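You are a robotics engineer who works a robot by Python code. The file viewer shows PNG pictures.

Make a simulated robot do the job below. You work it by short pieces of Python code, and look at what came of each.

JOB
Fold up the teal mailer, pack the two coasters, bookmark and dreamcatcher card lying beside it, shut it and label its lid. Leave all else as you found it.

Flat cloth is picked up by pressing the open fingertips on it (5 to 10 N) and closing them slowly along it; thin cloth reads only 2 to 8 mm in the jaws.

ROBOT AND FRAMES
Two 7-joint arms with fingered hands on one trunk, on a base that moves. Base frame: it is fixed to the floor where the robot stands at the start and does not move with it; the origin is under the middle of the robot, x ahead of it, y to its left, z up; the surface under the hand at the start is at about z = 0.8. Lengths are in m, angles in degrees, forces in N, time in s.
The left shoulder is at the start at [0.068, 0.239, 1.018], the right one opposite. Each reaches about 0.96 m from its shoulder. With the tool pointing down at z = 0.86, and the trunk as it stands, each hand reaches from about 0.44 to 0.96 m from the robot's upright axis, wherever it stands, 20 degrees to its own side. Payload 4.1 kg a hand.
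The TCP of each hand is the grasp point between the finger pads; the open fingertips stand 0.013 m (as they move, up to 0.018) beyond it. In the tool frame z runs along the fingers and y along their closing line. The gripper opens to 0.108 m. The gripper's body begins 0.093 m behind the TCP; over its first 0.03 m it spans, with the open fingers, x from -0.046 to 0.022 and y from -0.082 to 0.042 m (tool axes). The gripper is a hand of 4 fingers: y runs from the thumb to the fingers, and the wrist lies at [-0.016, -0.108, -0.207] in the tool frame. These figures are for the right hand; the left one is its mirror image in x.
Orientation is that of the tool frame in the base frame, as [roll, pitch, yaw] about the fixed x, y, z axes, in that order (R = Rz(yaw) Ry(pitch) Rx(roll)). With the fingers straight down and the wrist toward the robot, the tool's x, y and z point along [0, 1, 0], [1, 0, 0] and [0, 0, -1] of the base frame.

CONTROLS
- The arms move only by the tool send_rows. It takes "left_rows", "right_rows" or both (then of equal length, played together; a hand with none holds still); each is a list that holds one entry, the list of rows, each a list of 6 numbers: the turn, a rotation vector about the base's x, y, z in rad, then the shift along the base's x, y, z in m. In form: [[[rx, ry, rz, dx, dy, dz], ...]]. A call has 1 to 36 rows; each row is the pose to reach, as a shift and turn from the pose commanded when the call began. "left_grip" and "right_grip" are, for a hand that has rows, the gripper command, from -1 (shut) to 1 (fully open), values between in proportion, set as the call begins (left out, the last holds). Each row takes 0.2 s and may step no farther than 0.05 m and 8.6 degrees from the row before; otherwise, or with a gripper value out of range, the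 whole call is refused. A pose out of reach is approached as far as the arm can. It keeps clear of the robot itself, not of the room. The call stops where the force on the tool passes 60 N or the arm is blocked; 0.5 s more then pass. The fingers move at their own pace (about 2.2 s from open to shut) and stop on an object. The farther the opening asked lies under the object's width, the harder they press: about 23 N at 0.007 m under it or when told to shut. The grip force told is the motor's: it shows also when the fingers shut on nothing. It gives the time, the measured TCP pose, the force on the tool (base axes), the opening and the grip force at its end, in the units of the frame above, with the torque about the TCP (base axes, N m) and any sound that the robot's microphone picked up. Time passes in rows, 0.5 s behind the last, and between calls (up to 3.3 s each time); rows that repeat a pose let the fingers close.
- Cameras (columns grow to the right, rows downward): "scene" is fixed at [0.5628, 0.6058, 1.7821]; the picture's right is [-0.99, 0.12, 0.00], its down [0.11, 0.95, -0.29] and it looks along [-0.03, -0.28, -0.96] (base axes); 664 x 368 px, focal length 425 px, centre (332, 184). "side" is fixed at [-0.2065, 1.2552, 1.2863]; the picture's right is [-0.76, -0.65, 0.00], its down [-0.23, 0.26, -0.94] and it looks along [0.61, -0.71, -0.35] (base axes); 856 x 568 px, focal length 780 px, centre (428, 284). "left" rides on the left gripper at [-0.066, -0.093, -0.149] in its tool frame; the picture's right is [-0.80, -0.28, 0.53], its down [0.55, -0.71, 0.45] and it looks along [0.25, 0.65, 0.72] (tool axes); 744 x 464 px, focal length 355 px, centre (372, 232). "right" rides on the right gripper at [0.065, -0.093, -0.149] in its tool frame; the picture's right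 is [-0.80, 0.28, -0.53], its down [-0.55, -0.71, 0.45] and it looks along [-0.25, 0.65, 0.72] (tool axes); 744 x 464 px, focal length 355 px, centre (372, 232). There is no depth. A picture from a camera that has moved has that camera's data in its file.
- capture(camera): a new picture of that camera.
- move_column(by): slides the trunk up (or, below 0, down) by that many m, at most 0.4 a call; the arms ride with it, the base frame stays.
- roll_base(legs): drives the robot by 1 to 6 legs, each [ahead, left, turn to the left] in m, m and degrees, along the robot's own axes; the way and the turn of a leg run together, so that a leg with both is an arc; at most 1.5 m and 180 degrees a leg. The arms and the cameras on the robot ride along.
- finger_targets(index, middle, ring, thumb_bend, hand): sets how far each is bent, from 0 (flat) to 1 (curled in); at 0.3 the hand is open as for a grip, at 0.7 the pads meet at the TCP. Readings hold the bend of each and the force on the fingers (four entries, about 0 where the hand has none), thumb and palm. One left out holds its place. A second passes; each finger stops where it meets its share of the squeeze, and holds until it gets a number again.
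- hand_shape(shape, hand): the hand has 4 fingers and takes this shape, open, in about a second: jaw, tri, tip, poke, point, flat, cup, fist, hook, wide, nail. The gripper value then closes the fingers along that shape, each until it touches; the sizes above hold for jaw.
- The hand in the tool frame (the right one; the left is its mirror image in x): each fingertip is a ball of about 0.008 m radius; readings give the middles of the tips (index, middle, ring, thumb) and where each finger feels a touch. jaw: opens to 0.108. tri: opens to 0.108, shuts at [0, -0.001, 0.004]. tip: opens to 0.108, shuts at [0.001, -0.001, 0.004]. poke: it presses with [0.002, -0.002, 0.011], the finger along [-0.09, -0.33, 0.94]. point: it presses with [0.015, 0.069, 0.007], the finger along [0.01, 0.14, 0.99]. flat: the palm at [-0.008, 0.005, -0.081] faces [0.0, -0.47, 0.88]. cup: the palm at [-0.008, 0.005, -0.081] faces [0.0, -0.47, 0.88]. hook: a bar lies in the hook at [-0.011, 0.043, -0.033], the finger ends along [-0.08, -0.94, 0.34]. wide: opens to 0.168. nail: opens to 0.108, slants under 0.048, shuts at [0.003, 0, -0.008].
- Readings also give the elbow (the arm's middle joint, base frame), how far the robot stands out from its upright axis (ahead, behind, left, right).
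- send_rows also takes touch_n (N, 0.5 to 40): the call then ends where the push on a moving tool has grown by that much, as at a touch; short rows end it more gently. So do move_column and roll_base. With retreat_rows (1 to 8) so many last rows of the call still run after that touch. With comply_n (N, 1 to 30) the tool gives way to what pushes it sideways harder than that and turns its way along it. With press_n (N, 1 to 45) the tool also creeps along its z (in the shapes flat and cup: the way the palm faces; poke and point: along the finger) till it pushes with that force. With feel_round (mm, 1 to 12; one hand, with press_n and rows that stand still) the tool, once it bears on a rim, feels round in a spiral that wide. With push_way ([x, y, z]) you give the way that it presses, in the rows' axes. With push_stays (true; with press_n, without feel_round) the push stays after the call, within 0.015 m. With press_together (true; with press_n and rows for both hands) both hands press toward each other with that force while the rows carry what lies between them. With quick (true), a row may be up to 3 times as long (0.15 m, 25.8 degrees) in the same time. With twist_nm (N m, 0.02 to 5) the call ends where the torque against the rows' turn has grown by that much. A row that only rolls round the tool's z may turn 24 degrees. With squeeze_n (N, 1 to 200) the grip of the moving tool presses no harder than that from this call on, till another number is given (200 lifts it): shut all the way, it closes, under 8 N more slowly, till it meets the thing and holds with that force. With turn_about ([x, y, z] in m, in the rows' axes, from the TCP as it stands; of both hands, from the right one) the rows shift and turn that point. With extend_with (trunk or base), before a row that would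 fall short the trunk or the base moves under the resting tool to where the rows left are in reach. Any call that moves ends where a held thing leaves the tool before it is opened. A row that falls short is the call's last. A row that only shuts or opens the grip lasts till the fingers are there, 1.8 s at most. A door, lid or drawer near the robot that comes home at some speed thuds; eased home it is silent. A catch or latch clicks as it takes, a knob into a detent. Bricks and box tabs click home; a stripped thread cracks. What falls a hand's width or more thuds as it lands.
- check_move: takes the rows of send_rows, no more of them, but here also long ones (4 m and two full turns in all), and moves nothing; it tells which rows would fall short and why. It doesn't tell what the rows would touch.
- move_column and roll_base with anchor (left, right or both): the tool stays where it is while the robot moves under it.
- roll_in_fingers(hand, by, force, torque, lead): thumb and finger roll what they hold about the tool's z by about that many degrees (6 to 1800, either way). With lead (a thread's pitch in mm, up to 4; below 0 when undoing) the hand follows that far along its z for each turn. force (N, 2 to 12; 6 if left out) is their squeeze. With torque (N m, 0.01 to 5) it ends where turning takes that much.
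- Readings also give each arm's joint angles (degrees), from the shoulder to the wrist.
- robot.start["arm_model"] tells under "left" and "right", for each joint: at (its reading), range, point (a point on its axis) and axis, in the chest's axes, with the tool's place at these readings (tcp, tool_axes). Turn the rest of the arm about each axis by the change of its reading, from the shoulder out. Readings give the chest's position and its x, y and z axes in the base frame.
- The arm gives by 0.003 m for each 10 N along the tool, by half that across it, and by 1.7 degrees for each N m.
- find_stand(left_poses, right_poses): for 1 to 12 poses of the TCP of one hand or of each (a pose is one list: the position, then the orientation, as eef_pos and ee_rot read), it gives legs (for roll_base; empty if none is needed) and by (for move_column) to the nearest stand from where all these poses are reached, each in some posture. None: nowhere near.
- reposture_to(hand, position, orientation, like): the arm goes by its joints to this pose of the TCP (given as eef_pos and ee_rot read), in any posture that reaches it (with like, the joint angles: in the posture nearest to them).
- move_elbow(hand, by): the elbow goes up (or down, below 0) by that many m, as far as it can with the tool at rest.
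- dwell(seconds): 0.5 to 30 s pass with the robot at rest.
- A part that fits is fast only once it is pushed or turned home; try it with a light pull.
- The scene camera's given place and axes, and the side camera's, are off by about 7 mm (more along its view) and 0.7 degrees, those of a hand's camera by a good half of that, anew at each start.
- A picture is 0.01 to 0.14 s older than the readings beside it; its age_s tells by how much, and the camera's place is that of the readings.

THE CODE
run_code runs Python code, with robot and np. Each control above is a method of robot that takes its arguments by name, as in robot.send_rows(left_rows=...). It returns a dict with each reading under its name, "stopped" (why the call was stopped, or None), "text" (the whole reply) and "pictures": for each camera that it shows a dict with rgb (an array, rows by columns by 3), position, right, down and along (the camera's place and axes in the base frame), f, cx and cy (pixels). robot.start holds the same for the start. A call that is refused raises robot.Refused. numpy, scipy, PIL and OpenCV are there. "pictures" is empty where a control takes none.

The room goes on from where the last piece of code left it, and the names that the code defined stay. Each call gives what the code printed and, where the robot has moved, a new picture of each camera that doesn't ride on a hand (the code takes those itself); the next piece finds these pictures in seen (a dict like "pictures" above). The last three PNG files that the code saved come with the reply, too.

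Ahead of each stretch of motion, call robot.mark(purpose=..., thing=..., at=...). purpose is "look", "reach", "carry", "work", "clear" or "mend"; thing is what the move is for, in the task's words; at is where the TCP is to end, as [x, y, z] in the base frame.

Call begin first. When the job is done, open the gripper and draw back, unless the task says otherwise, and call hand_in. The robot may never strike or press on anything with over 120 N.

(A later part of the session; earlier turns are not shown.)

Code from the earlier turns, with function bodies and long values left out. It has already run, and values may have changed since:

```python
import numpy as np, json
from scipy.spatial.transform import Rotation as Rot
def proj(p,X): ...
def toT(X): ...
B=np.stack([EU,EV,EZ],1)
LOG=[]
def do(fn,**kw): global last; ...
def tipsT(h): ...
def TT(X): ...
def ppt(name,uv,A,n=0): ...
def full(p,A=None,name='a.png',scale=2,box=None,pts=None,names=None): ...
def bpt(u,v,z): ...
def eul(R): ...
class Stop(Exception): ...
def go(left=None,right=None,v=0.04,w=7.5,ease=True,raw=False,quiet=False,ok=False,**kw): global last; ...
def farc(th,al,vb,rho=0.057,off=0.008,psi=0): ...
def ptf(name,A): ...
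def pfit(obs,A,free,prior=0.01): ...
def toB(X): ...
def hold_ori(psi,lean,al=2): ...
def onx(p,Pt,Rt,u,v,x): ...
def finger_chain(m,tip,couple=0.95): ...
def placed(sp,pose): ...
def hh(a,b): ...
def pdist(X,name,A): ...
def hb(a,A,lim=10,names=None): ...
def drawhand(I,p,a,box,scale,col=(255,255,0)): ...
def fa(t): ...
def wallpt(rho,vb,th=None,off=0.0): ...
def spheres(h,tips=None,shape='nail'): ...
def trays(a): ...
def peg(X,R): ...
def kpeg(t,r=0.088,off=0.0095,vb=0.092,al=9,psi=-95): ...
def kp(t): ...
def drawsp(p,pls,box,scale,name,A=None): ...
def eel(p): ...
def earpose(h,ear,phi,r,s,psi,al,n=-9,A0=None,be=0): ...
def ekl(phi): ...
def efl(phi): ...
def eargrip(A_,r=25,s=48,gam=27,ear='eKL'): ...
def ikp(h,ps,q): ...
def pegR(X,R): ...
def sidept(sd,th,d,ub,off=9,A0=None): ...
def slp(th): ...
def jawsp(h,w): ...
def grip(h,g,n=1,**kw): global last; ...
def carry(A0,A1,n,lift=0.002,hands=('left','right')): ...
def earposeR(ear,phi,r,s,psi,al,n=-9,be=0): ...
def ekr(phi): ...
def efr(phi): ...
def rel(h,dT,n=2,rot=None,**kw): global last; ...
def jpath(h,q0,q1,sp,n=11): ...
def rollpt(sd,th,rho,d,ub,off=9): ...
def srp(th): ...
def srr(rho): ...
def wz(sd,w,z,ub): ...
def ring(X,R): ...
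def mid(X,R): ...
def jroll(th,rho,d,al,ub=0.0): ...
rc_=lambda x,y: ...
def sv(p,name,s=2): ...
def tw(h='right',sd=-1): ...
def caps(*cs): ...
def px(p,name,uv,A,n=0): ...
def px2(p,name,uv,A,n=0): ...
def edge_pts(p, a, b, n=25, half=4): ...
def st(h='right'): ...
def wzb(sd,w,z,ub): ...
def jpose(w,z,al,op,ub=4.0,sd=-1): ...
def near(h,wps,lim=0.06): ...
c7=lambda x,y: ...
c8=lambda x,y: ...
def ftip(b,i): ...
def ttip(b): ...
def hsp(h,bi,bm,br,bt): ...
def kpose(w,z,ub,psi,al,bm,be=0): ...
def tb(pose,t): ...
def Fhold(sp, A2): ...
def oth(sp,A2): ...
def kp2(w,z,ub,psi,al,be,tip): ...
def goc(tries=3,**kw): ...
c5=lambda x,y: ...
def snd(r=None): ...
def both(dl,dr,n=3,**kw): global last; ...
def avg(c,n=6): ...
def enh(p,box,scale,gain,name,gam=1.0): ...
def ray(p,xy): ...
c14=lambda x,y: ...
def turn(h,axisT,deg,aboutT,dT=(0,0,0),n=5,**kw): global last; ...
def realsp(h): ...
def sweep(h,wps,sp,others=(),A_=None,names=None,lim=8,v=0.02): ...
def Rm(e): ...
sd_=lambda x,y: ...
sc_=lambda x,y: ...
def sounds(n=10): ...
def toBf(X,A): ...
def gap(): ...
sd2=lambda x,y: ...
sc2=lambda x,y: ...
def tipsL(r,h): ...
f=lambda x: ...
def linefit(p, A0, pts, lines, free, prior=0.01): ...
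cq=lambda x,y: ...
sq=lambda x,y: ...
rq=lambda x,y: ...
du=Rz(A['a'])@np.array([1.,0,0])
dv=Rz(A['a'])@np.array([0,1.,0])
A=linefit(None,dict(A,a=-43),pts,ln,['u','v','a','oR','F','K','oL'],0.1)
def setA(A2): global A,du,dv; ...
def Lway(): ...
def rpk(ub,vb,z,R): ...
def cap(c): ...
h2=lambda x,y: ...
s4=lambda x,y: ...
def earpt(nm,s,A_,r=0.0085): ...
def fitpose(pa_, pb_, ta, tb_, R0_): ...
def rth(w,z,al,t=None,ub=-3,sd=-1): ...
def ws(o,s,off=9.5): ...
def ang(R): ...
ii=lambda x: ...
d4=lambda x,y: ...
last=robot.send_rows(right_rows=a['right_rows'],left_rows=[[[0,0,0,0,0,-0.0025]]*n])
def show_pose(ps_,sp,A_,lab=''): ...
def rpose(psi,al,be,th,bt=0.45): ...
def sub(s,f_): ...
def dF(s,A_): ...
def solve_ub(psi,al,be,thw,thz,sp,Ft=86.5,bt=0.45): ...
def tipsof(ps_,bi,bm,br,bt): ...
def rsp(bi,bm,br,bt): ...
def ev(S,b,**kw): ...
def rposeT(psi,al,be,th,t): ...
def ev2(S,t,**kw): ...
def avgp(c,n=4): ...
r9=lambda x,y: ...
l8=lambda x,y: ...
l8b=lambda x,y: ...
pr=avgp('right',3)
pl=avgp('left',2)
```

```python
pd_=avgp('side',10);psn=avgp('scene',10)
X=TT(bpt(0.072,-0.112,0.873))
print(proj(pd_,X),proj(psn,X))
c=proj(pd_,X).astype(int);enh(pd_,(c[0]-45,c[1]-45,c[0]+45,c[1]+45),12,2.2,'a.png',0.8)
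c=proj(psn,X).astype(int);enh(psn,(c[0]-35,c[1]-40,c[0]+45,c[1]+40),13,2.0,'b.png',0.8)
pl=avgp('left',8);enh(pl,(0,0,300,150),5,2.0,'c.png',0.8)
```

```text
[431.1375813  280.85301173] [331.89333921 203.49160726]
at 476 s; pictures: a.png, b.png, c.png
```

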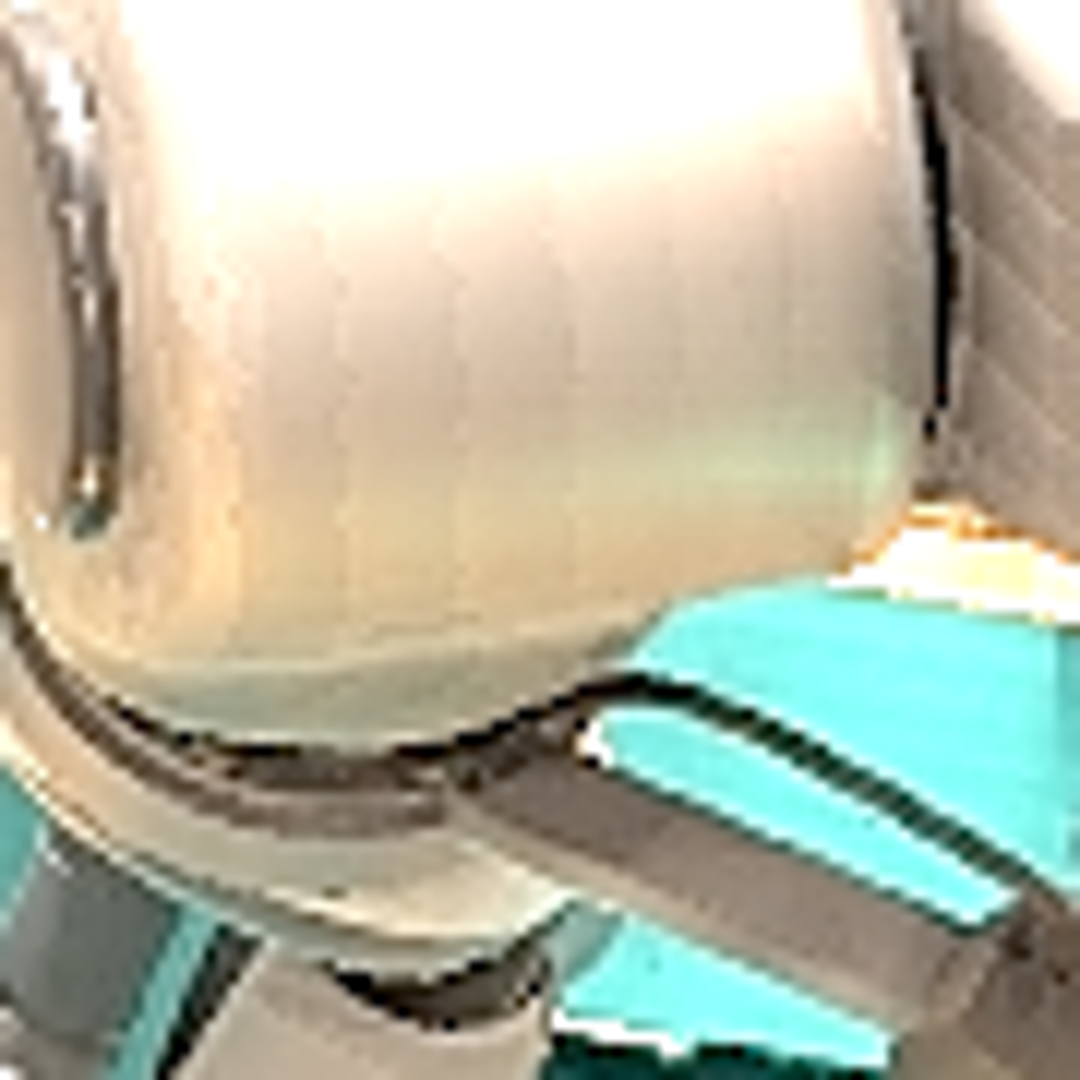

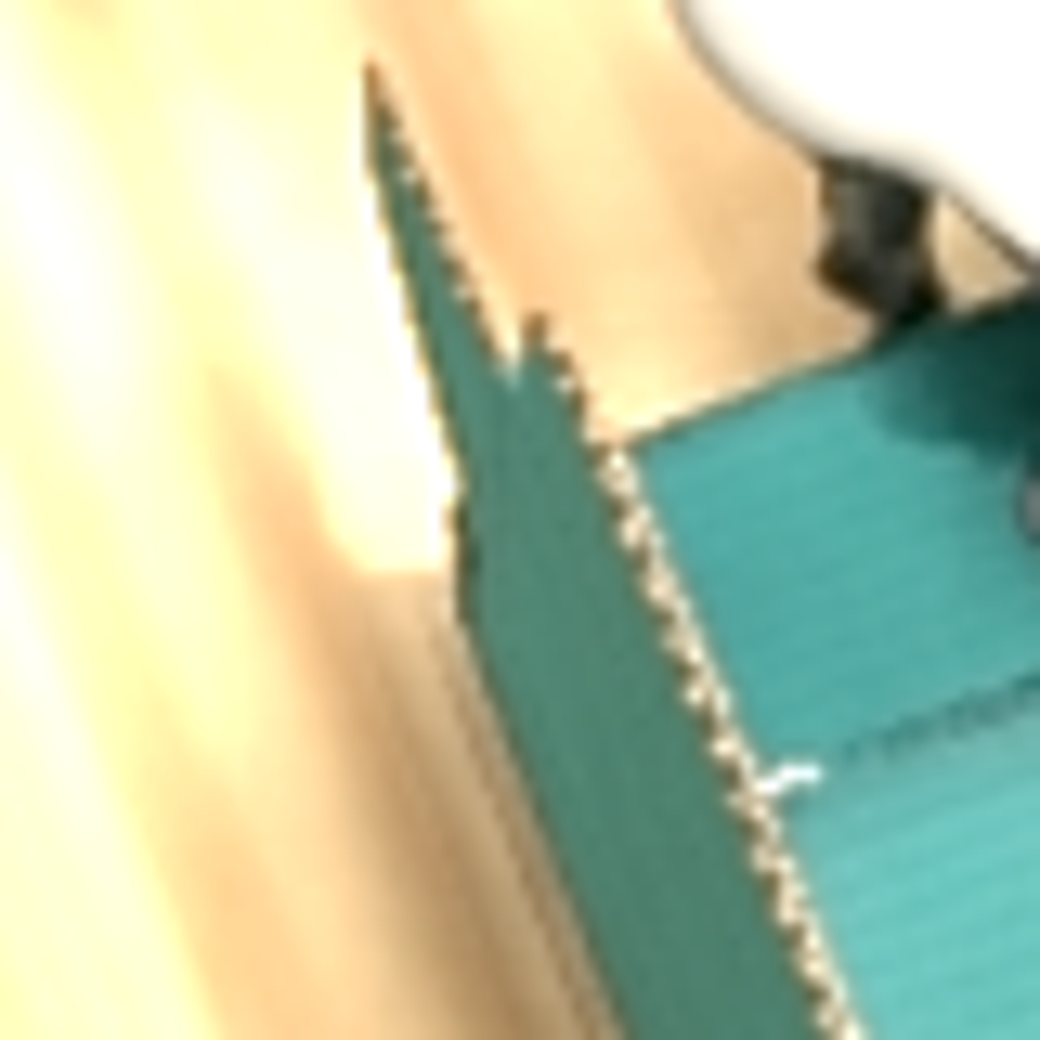

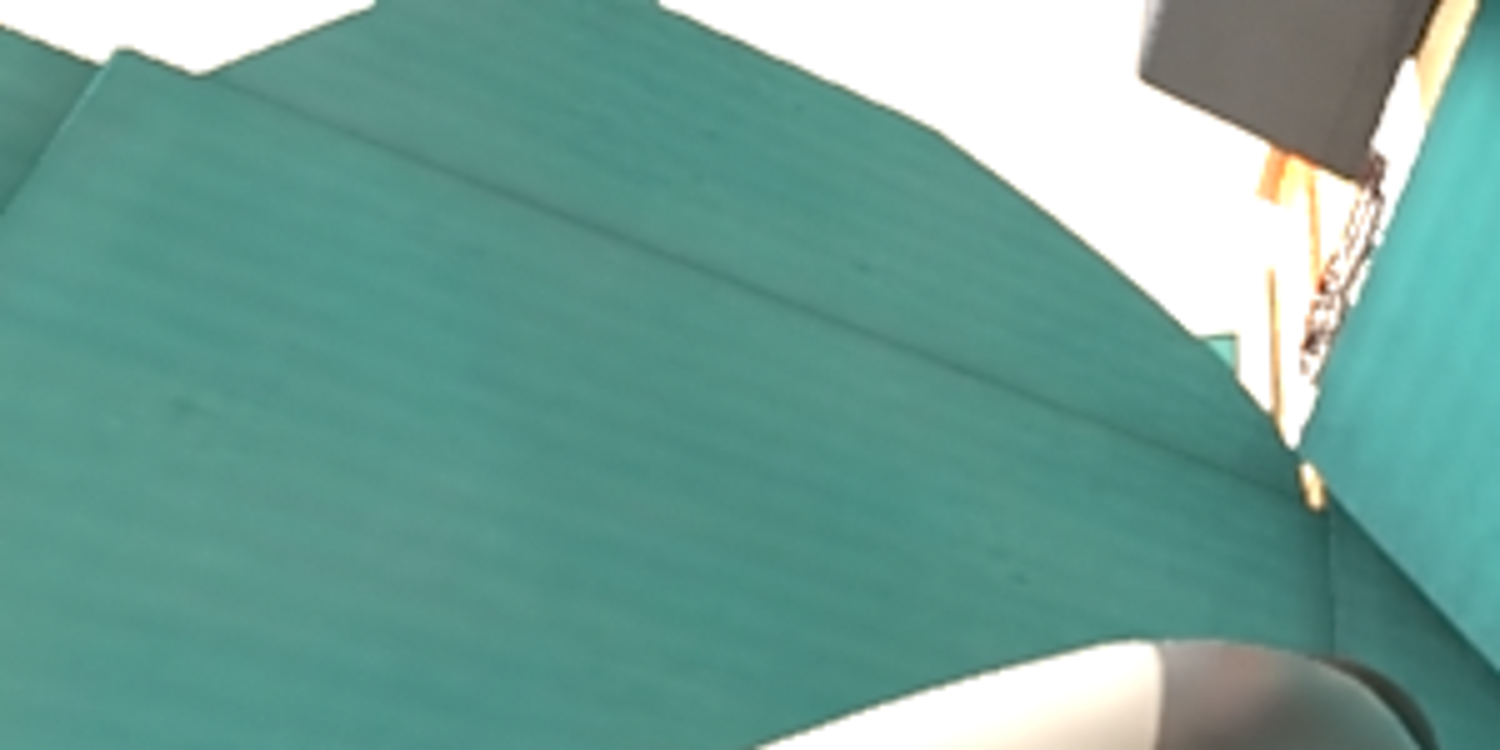

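```python
rel('right',-dv*0.003,n=1)
rel('left',np.array([0,0,0.0075])+du*0.0005,n=3)
st('right')
pl=avgp('left',4);pr=avgp('right',3)
enh(pl,(235,70,305,130),16,2.0,'a.png',0.8)
enh(pr,(260,200,420,320),8,3.0,'b.png',0.7)
full(pl,dict(A,oR=90,iR=70,K=87),'c.png',2,names=['base','F','oR','K','iR'])
```

```text
t 476.2 stopped: None
  left T [ 10.1 129.8 830.9] rot [180.0, -25.2, 24.9] F [1.1 3.1 8.6] w 0.0 ff [15.7, 1.4, 0.7, 0.1, 20.6, 0.1] q [44.3, 38.5, -53.4, 89.0, 60.4, -44.3, -41.5]
     touch T [[3.5, 131.0, 823.4], [19.5, 134.7, 831.8], [32.3, 138.9, 843.0], [9.9, 136.0, 828.8]]
  right T [-71.3 -61.  853.3] rot [170.2, 14.7, -126.9] F [-1.6 -4.2  1.5] w 0.0822 ff [1.0, 0.3, 0.2, 0.0, 5.0, 0.0] q [55.3, 31.4, -50.9, 72.0, 107.4, -76.3, -95.7]
     touch T [[-111.8, -22.3, 870.3], None, None, [-48.5, -78.1, 847.3]]
t 477.3 stopped: None
  left T [  8.4 130.5 832.3] rot [-179.9, -24.9, 24.8] F [1.4 2.5 0.2] w 0.0 ff [15.3, 1.2, 0.8, 0.0, 20.1, 0.0] q [44.4, 38.9, -53.3, 89.7, 60.4, -44.8, -41.0]
     touch T [[1.1, 131.5, 824.6], [16.2, 135.6, 832.7], [31.8, 140.0, 844.6], [8.3, 136.9, 829.7]]
  right T [-70.  -61.9 853.4] rot [170.1, 14.7, -126.8] F [-1.8 -2.5  1.7] w 0.0771 ff [3.6, 1.2, 2.0, 0.0, 5.8, 0.1] q [55.3, 31.6, -50.8, 72.2, 107.6, -76.4, -95.6]
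     touch T [[-103.5, -31.2, 871.5], [-98.9, -24.5, 871.2], [-52.8, -48.4, 854.2], [-45.9, -79.1, 847.8]]
ff [3.6, 1.2, 2.0, 0.0, 5.8, 0.1] F [-1.0, -2.9, 1.7] w 0.0771 [[np.float64(-83.8), np.float64(-59.8), np.float64(54.7)], [np.float64(-50.9), np.float64(-70.6), np.float64(55.1)], [np.float64(-21.1), np.float64(-82.8), np.float64(62.3)], [np.float64(-15.1), np.float64(-122.1), np.float64(46.3)]]
at 477 s; pictures: scene, side, a.png, b.png, c.png
```

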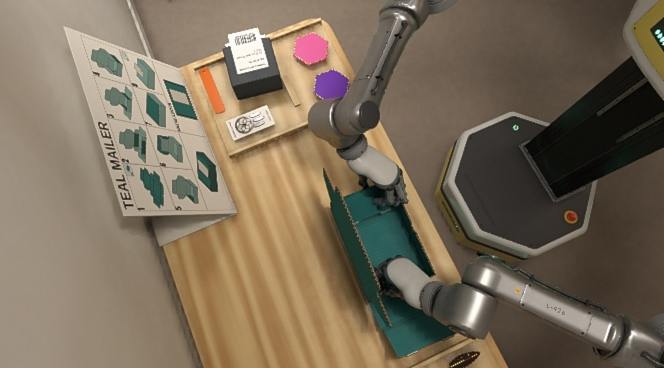

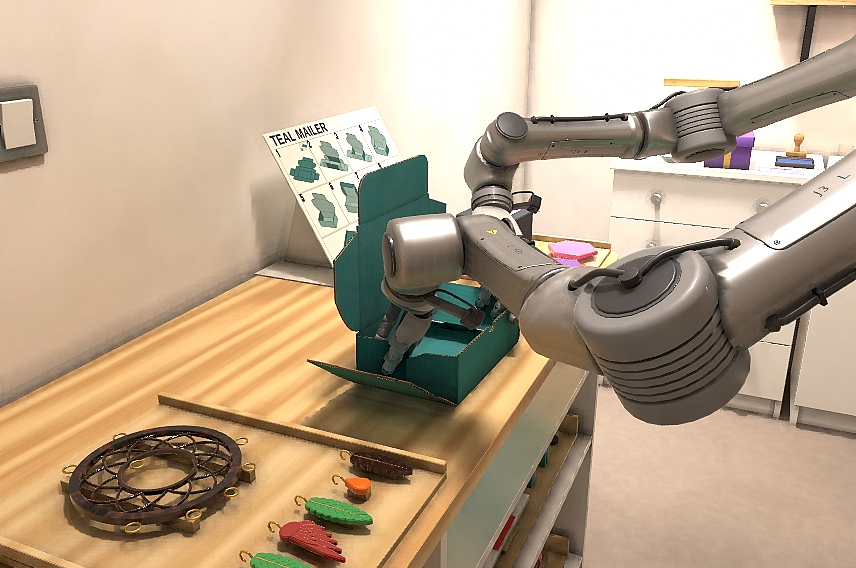

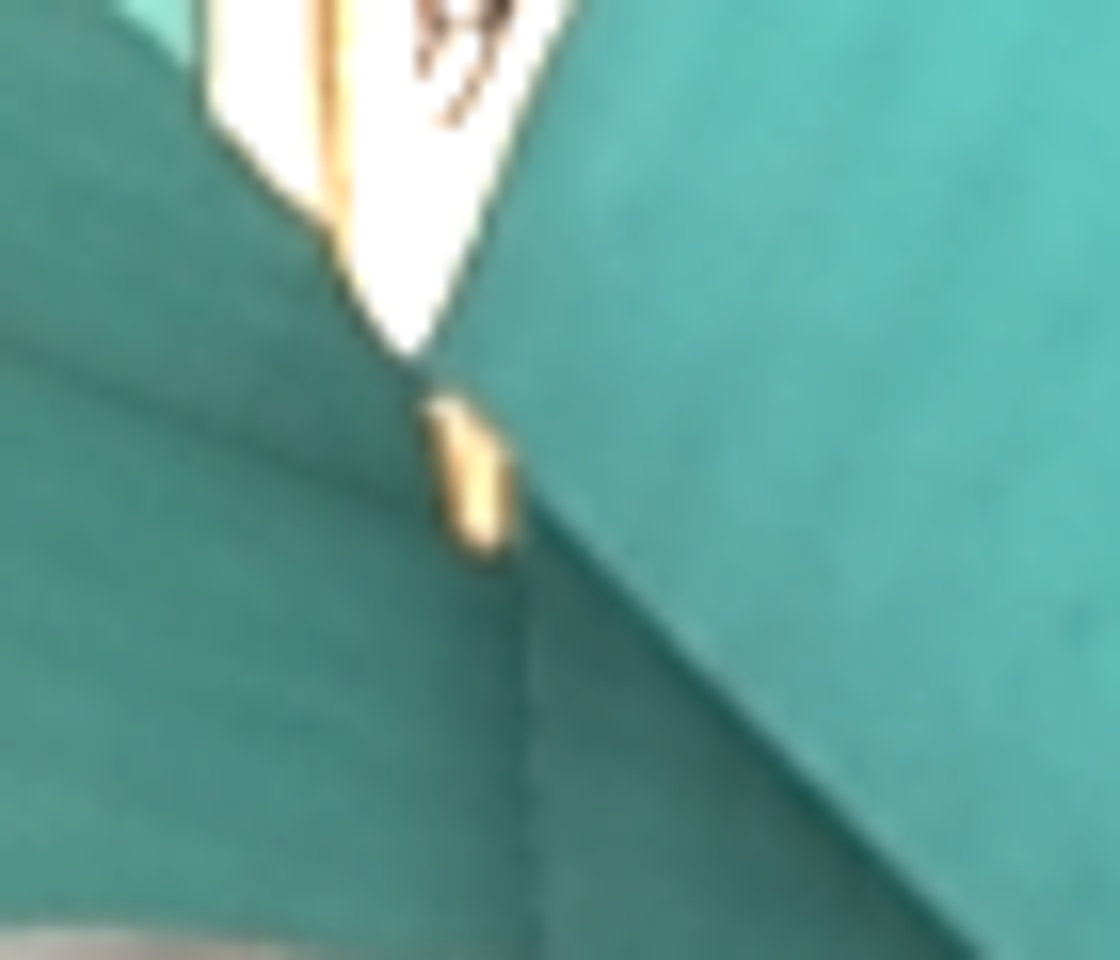

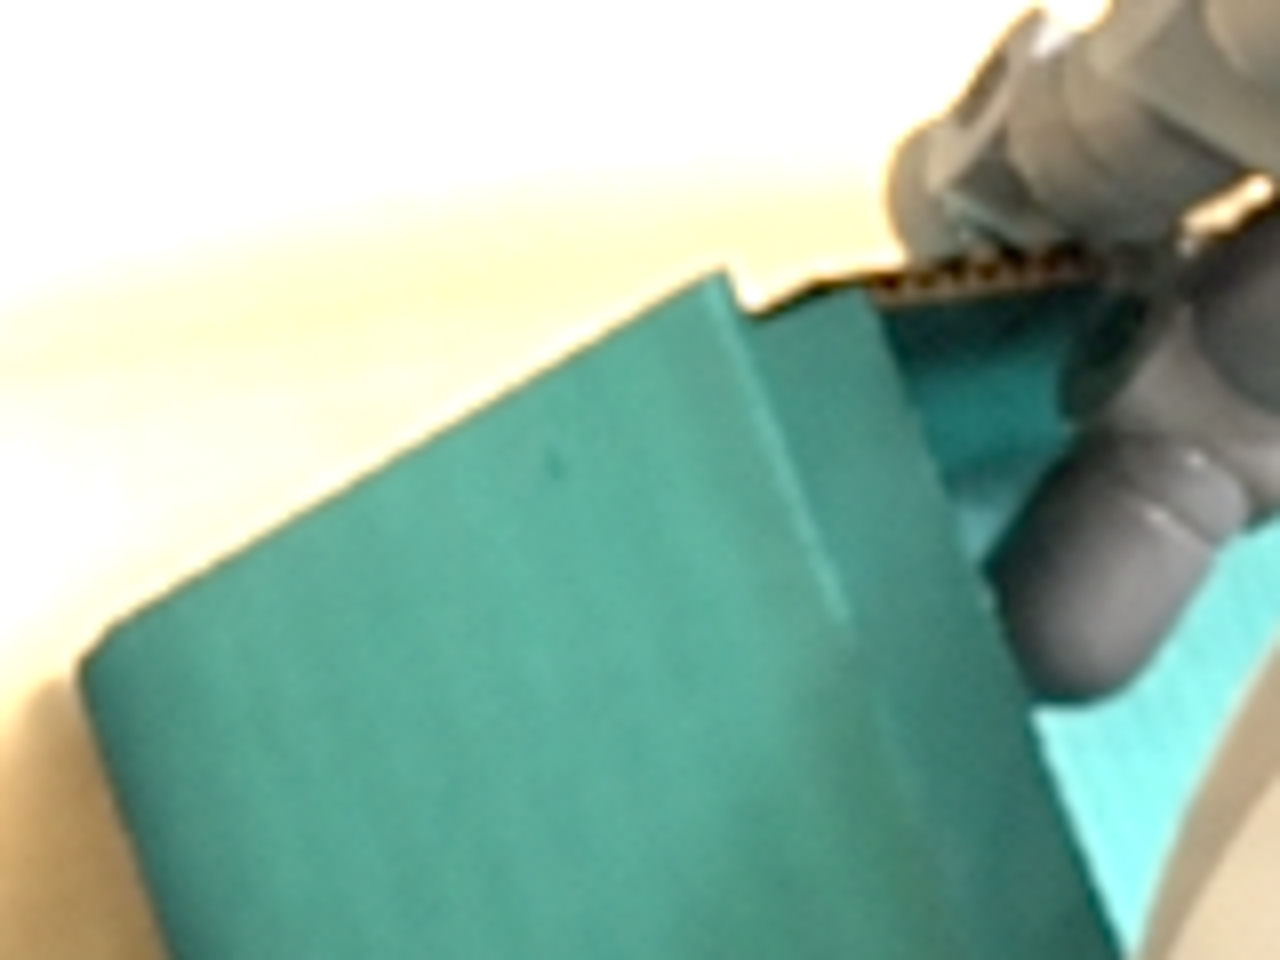

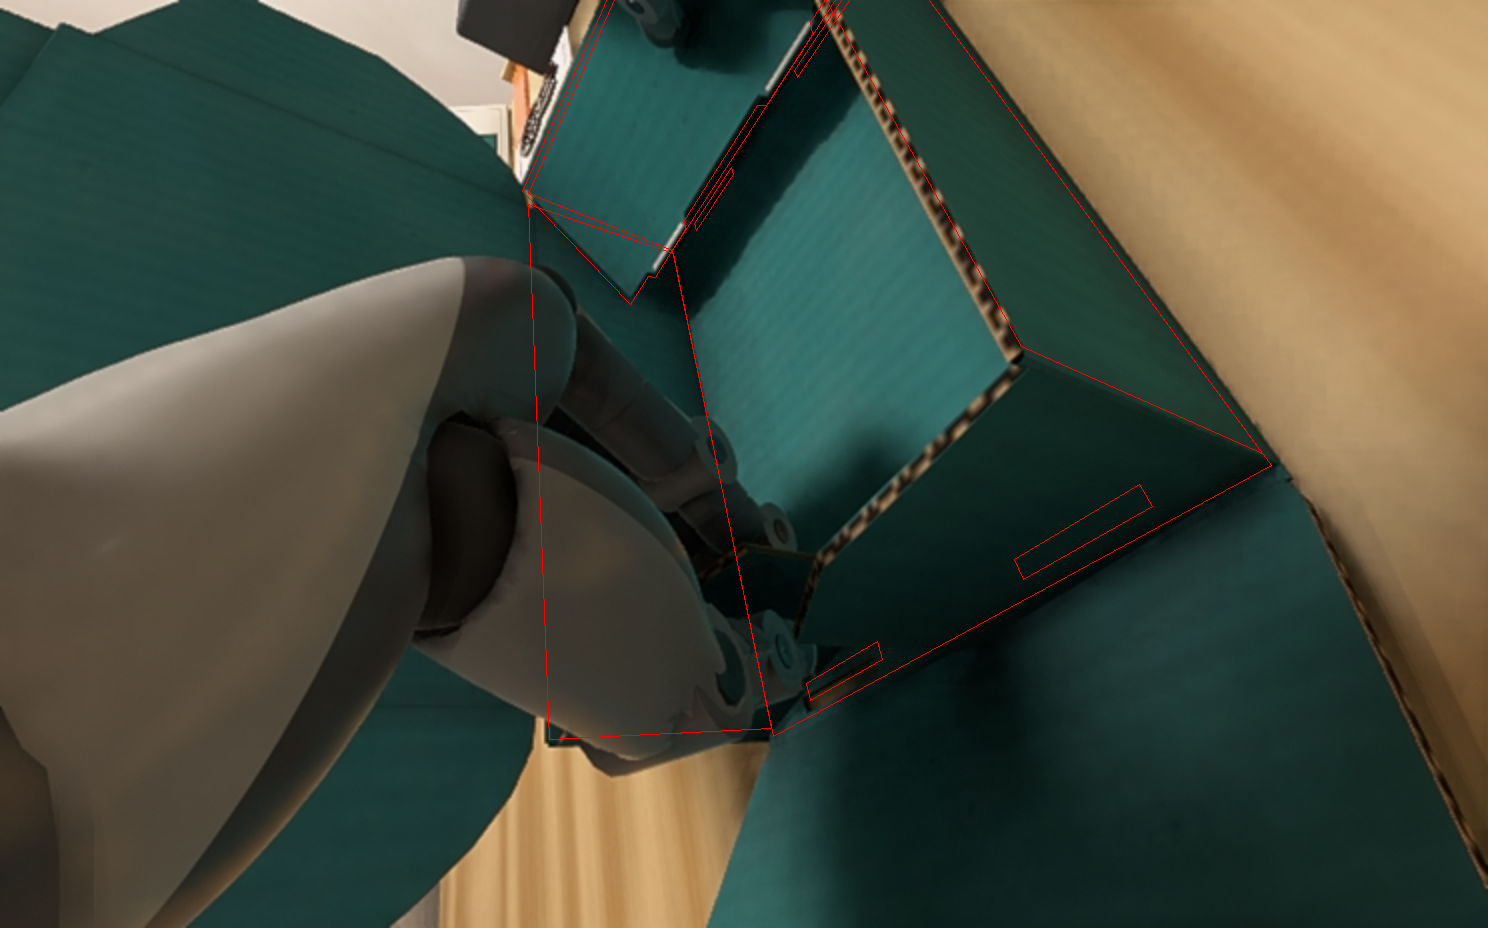

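```python
print(last['right_bend'])
do('finger_targets',hand='right',index=0.27,middle=0.53,ring=0.66,thumb_bend=0.47)
st('right');print(last['right_bend'])
both(np.array([0,0,0.003])+du*0.002,-dv*0.005+np.array([0,0,0.002]),n=3)
st('right')
pl=avgp('left',4);pr=avgp('right',3)
enh(pl,(235,70,305,130),16,2.0,'a.png',0.8)
enh(pr,(260,200,420,320),8,3.0,'b.png',0.7)
full(pl,dict(A,oR=90,iR=70,K=87),'c.png',2,names=['base','F','oR','K','iR'])
```

```text
[0.31, 0.54, 0.72, 0.48]
t 478.6 stopped: None
  left T [  9.2 130.1 834.6] rot [180.0, -24.6, 24.8] F [ 1.7  2.9 -0.1] w 0.0 ff [14.6, 0.9, 0.7, 0.0, 18.5, 0.0] q [44.5, 38.9, -53.3, 89.7, 60.6, -44.9, -41.1]
     touch T [[1.7, 131.1, 827.5], [18.4, 134.9, 835.4], [31.9, 139.0, 846.7], [9.1, 136.3, 832.6]]
  right T [-70.  -60.3 852.5] rot [170.2, 14.6, -126.8] F [-1.2 -2.7 -0.5] w 0.0796 ff [0.7, 0.7, 0.0, 0.1, 3.7, 0.1] q [55.3, 31.5, -50.8, 72.1, 107.5, -76.4, -95.8]
     touch T [[-109.1, -23.6, 870.9], [-83.6, -30.0, 845.1], None, [-52.0, -72.5, 847.7]]
ff [0.7, 0.7, 0.0, 0.1, 3.7, 0.1] F [-0.4, -2.9, -0.5] w 0.0796 [[np.float64(-90.1), np.float64(-53.8), np.float64(58.7)], [np.float64(-52.9), np.float64(-67.7), np.float64(54.0)], [np.float64(-28.6), np.float64(-72.7), np.float64(58.8)], [np.float64(-20.7), np.float64(-117.0), np.float64(45.6)]]
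[0.27, 0.52, 0.66, 0.53]
t 480.4 stopped: stopped in row 3 (right hand): the held thing left the tool; the commanded pose is now the measured one
  left T [ 13.  128.5 836.6] rot [180.0, -24.8, 24.6] F [ 0.1  0.5 -0.1] w 0.0 ff [13.6, 1.8, 2.7, 0.0, 18.6, 0.1] q [45.0, 38.7, -53.3, 89.2, 61.3, -45.1, -41.6]
     touch T [[7.3, 130.1, 830.0], [22.8, 134.2, 837.1], [35.3, 134.6, 847.2], [13.0, 134.5, 834.7]]
  right T [-70.2 -64.4 854.7] rot [170.2, 14.7, -126.7] F [-0.  -1.5  0.7] w 0.0842 ff [0.6, 0.5, 0.1, 0.0, 1.0, 0.0] q [55.2, 32.0, -50.6, 72.5, 107.7, -76.7, -95.9]
     touch T [[-104.6, -31.3, 869.7], [-84.0, -34.6, 848.0], None, [-41.2, -84.8, 847.8]]
ff [0.6, 0.5, 0.1, 0.0, 1.0, 0.0] F [0.4, -1.4, 0.7] w 0.0842 [[np.float64(-83.7), np.float64(-62.6), np.float64(57.0)], [np.float64(-52.4), np.float64(-71.7), np.float64(55.4)], [np.float64(-28.6), np.float64(-76.8), np.float64(61.1)], [np.float64(-11.5), np.float64(-128.8), np.float64(45.5)]]
at 480 s; pictures: scene, side, a.png, b.png, c.png
```

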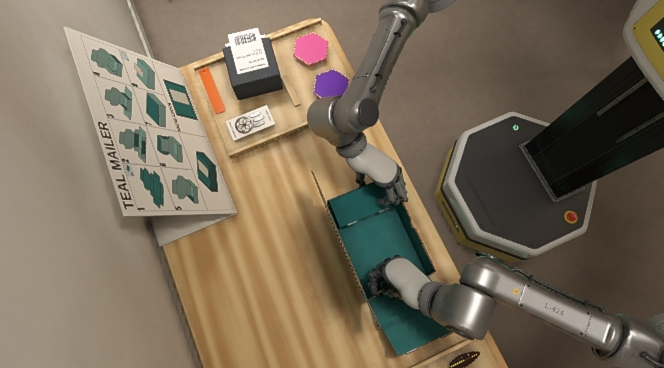

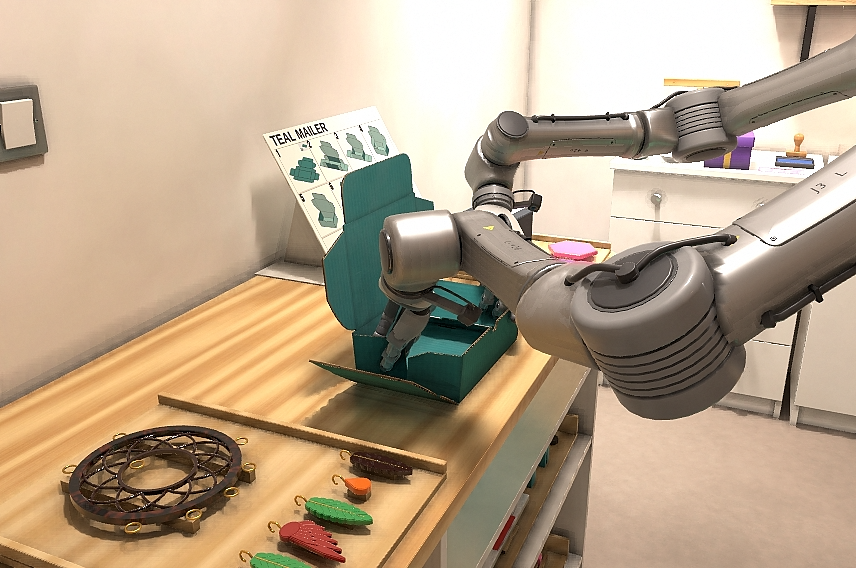

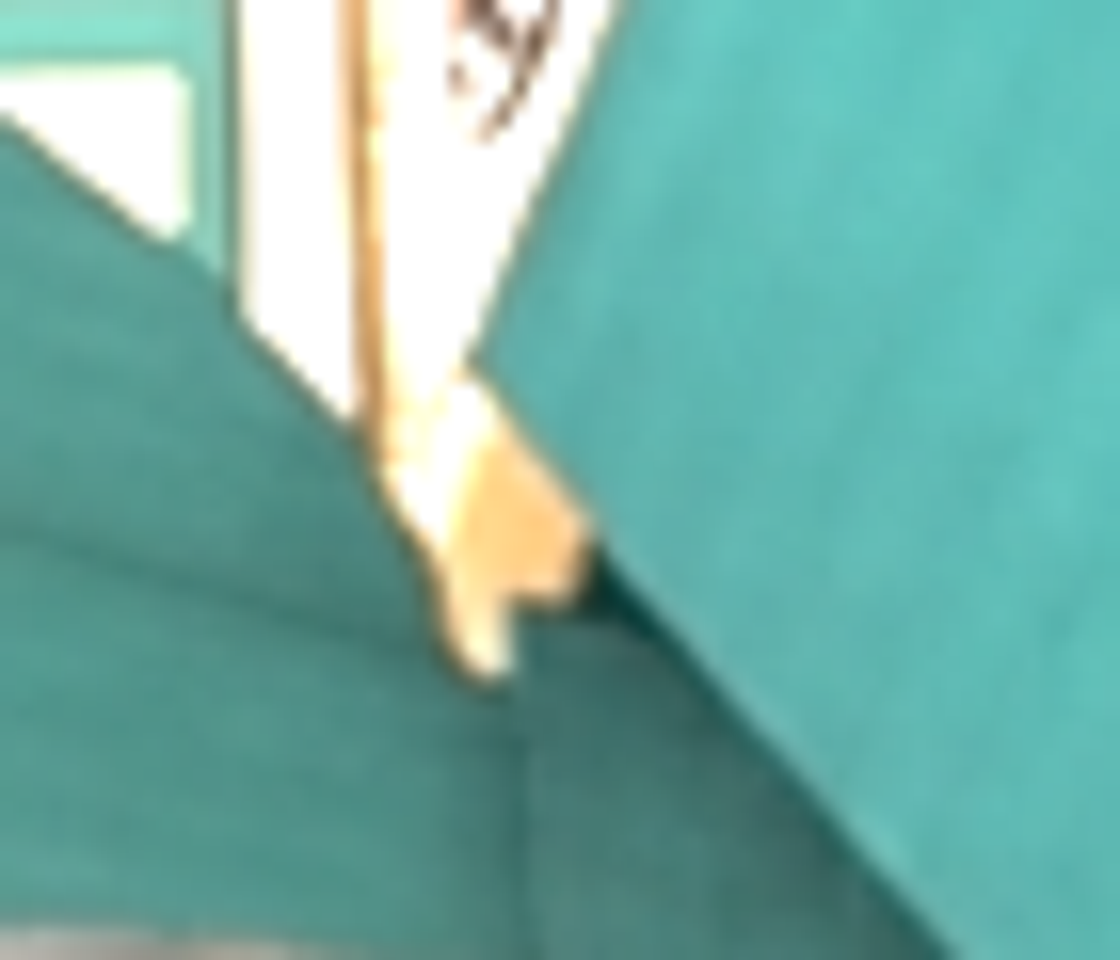

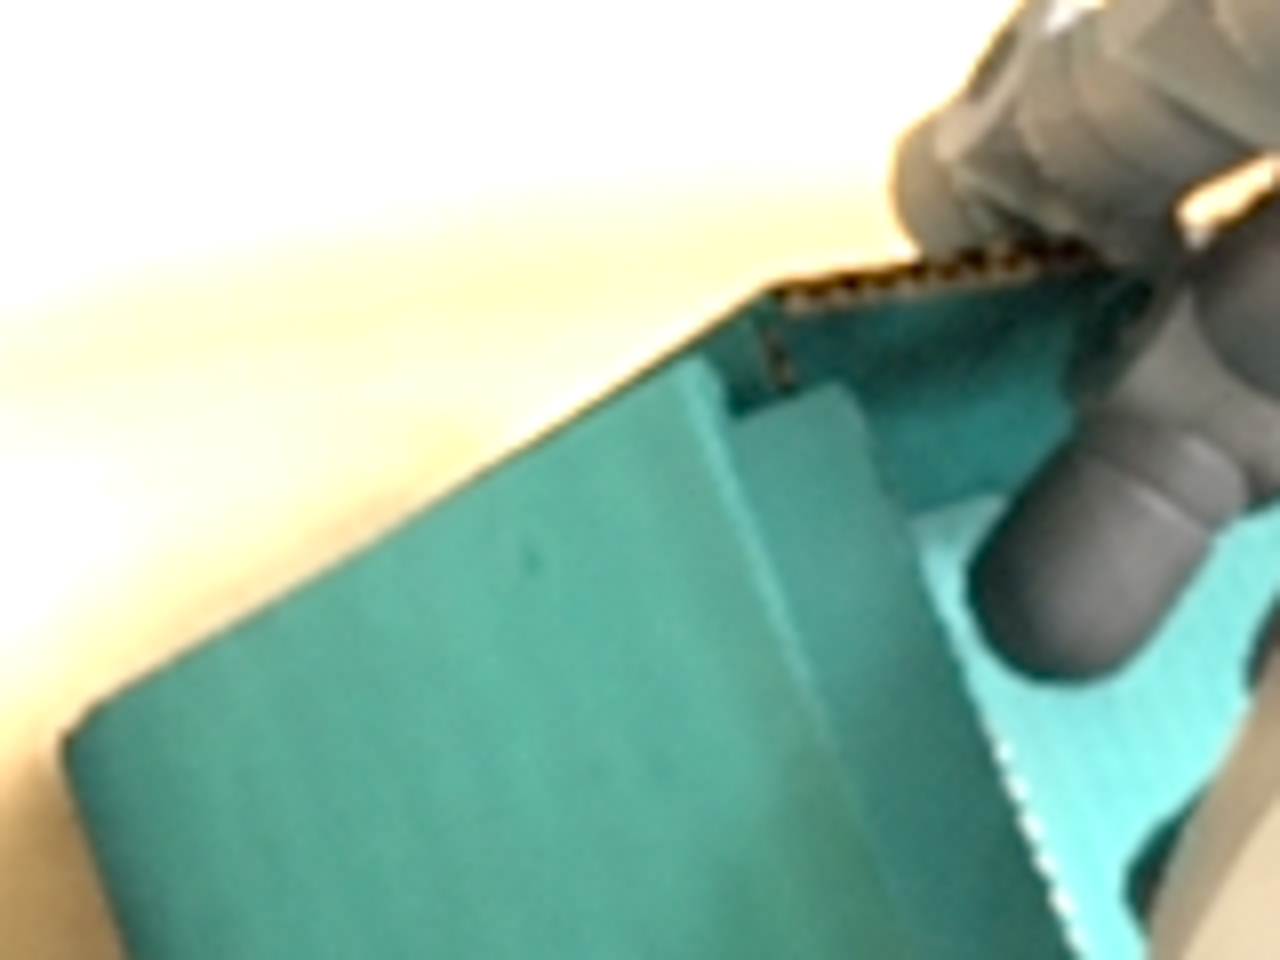

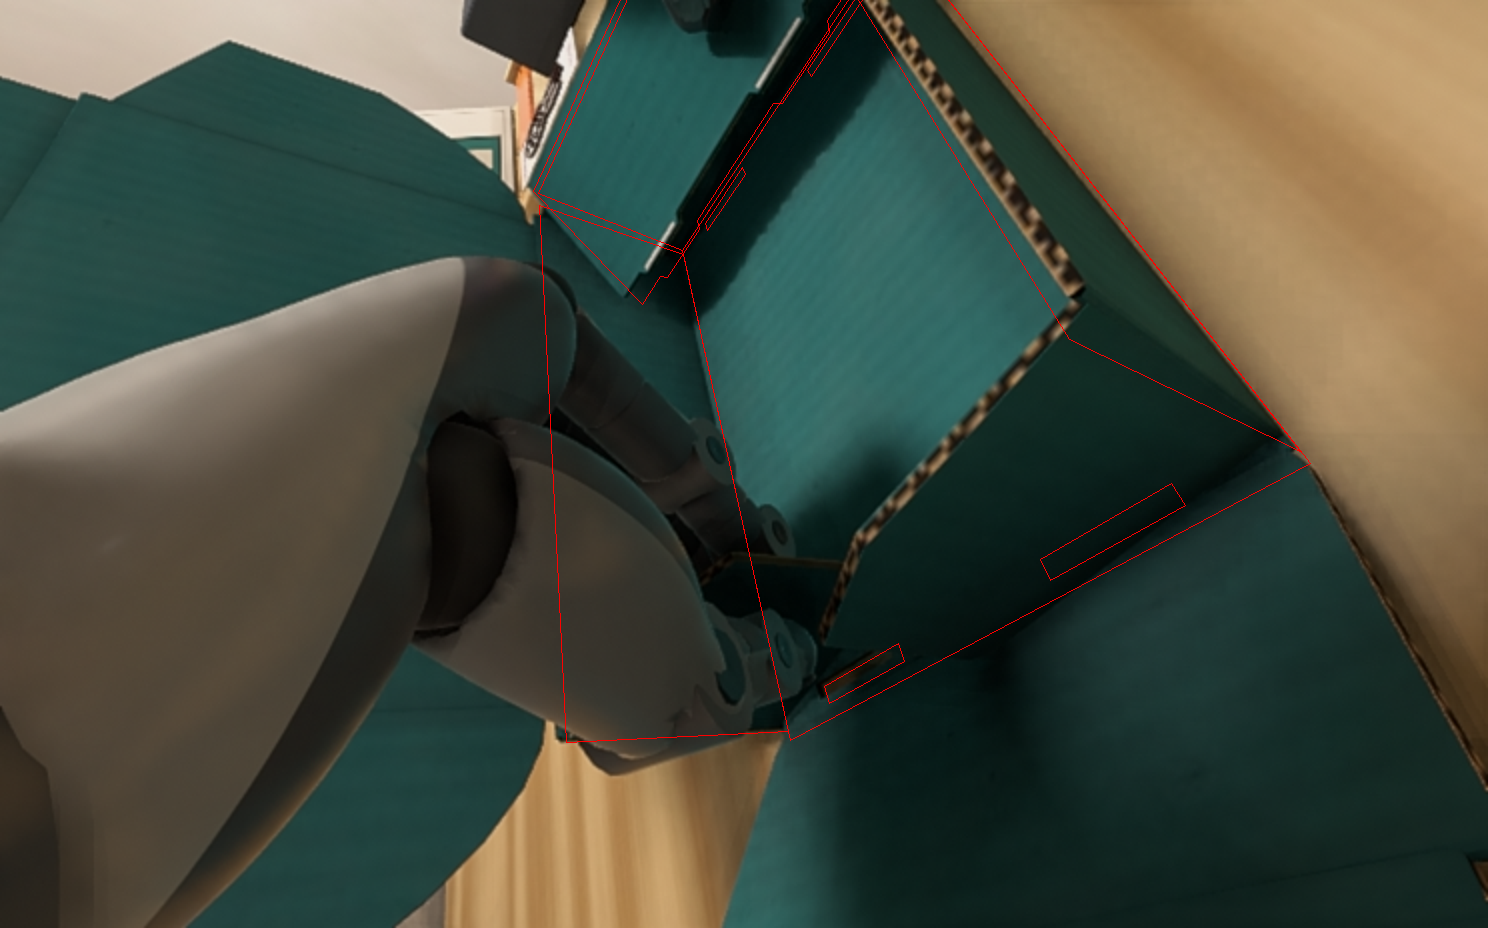

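```python
r8=lambda x,y:np.array([260+x/8,200+y/8]);l16=lambda x,y:np.array([235+x/16,70+y/16])
ptsR=[('base',(-74,-113),-1,r8(66,735),pr),('oR',(-74,-183),-1,r8(700,358),pr),('tR',(-70.5,-190),-1,r8(838,385),pr),('F',(-142.5,-110.5),0,r8(780,297),pr)]
ptsL=[('iR',(67.5,-256.5),-1.3,h2(625,296),pl),('iR',(70.5,-190),-1.3,l16(470,360),pl),('iR',(-24,-256.5),-1.3,h2(752,93),pl),('F',(-142.5,110.5),0,h2(1080,293),pl),('K',(142.5,110.5),0,h2(558,740),pl),('K',(142.5,-110.5),1.3,l16(512,605),pl),('base',(74,113),0,h2(781,737),pl),('base',(-74,113),0,h2(1293,447),pl)]
A2=linefit(None,dict(A,F=86,oR=84,K=86),pts=ptsR+ptsL,lines=[],free=['u','v','a','F','oR','tR','iR','K'],prior=0.05)
setA(A2);print([toBf(x,A2) for x in tipsT('right')],toBf(ppt('iR',(0,-256.5),A2),A2),toBf(ppt('iR',(0,-190),A2),A2));print(last['right_bend'],last['right_fingertips'])
```

```text
{'u': np.float64(-23.7), 'v': np.float64(33.2), 'a': np.float64(-1.7), 'F': np.float64(86.7), 'oR': np.float64(83.7), 'tR': np.float64(64.0), 'iR': np.float64(66.5), 'K': np.float64(83.2)} res [-1.9 -0.6 -0.8  1.3  0.7 -0.3 -1.3 -0.2  0.6  0.1 -0.2  0.4 -0.6  0.1
  0.3  1.1  1.1  1.   0.1 -0.   3.7 -1.2 -0.4 -0.2]
[array([-86.7,  54.5,  57. ]), array([-55.6,  45. ,  55.4]), array([-31.9,  39.5,  61.1]), array([-15.5, -12.7,  45.5])] [ 0.  53.2 35.8] [-0.  -1.7 73.3]
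[0.31, 0.52, 0.66, 0.48] [[0.0078, 0.0586, 0.0046], [-0.0098, 0.0312, 0.0062], [-0.026, 0.0128, 0.0014], [-0.0033, -0.0394, 0.0027]]
at 480 s; pictures: none, as the robot has not moved
```

```python
tt=np.array(last['right_fingertips'])
rel('left',np.array([0,0,-0.002])-du*0.001,n=1)
W=[ev2(S,tt,oR=89,iR=80) for S in [(128.5,9,-14,(-9.5,45.5,-15.5)),(129,4,-12,(-8.5,43,-16))]]
goc(right=W,v=0.005,w=3)
st('right');print(last['right_bend'])
pl=avgp('left',2);pr=avgp('right',2)
enh(pl,(235,70,305,130),16,2.0,'a.png',0.8)
full(pr,dict(A,oR=90),'b.png',2,names=['base','F','oR','K','tR'])
full(pl,dict(A,oR=90,iR=70,K=87),'c.png',2,names=['base','F','oR','K','iR'])
```

```text
t 481.9 stopped: None
  left T [ 12.  128.4 834.1] rot [-180.0, -24.8, 24.7] F [1.  1.5 0.7] w 0.0 ff [13.8, 1.7, 1.5, 0.0, 18.4, 0.0] q [44.8, 38.7, -53.3, 89.3, 60.9, -45.0, -41.3]
     touch T [[6.8, 129.2, 826.9], [21.7, 134.2, 834.6], [34.6, 136.7, 844.6], [11.8, 135.0, 832.2]]
  right T [-70.2 -64.9 854.5] rot [170.2, 14.7, -126.7] F [-0.8 -2.   0.8] w 0.0839 ff [1.1, 0.4, 0.1, 0.1, 2.0, 0.0] q [55.1, 32.0, -50.6, 72.5, 107.7, -76.7, -95.9]
     touch T [[-105.8, -31.2, 871.8], [-84.1, -34.5, 848.5], None, [-45.5, -82.4, 849.7]]
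(128.5, 9, -14, (-9.5, 45.5, -15.5)) Fhold 88.5 idx {'F': (-2, 'i2')} oth {'F': (5, 'm2'), 'eFR': (-5, 't3'), 'oR': (0, 't3')} L 108
     [[-86.9, 57.8, 55.9], [-55.7, 48.3, 54.4], [-32.0, 43.0, 60.2], [-15.5, -9.5, 45.5]] cam [-0.075 -0.216  0.972]
(129, 4, -12, (-8.5, 43, -16)) Fhold 89.0 idx {'F': (-2, 'i2')} oth {'F': (3, 'm2'), 'eFR': (-6, 't3'), 'oR': (-1, 't3')} L 104
     [[-86.8, 60.1, 45.5], [-55.8, 50.2, 45.8], [-32.3, 45.2, 52.5], [-16.0, -8.5, 43.0]] cam [-0.08  -0.203  0.98 ]
t 483.7 stopped: None
  left T [ 12.2 129.1 835.7] rot [-180.0, -24.9, 24.8] F [ 0.7  2.9 -0.4] w 0.0 ff [13.6, 1.5, 0.8, 0.0, 18.2, 0.1] q [44.8, 38.7, -53.3, 89.3, 60.8, -45.0, -41.3]
     touch T [[5.4, 130.9, 828.5], [21.8, 134.5, 837.7], [34.9, 136.6, 847.6], [12.8, 135.3, 833.7]]
  right T [-70.4 -61.4 849.6] rot [175.8, 12.0, -126.0] F [-1.5 -2.6  3.1] w 0.0819 ff [3.9, 2.6, 0.2, 0.1, 3.6, 0.0] q [56.7, 31.5, -53.9, 74.9, 102.9, -75.3, -90.1]
     touch T [[-108.4, -26.8, 869.6], [-105.0, -17.9, 870.4], None, [-49.9, -74.8, 845.8]]
ff [3.9, 2.6, 0.2, 0.1, 3.6, 0.0] F [-0.7, -2.9, 3.1] w 0.0819 [[np.float64(-93.0), np.float64(-49.6), np.float64(50.7)], [np.float64(-58.6), np.float64(-62.2), np.float64(49.2)], [np.float64(-32.4), np.float64(-68.6), np.float64(54.4)], [np.float64(-23.0), np.float64(-117.1), np.float64(45.5)]]
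[0.26, 0.49, 0.66, 0.53]
at 484 s; pictures: scene, side, a.png, b.png, c.png
```

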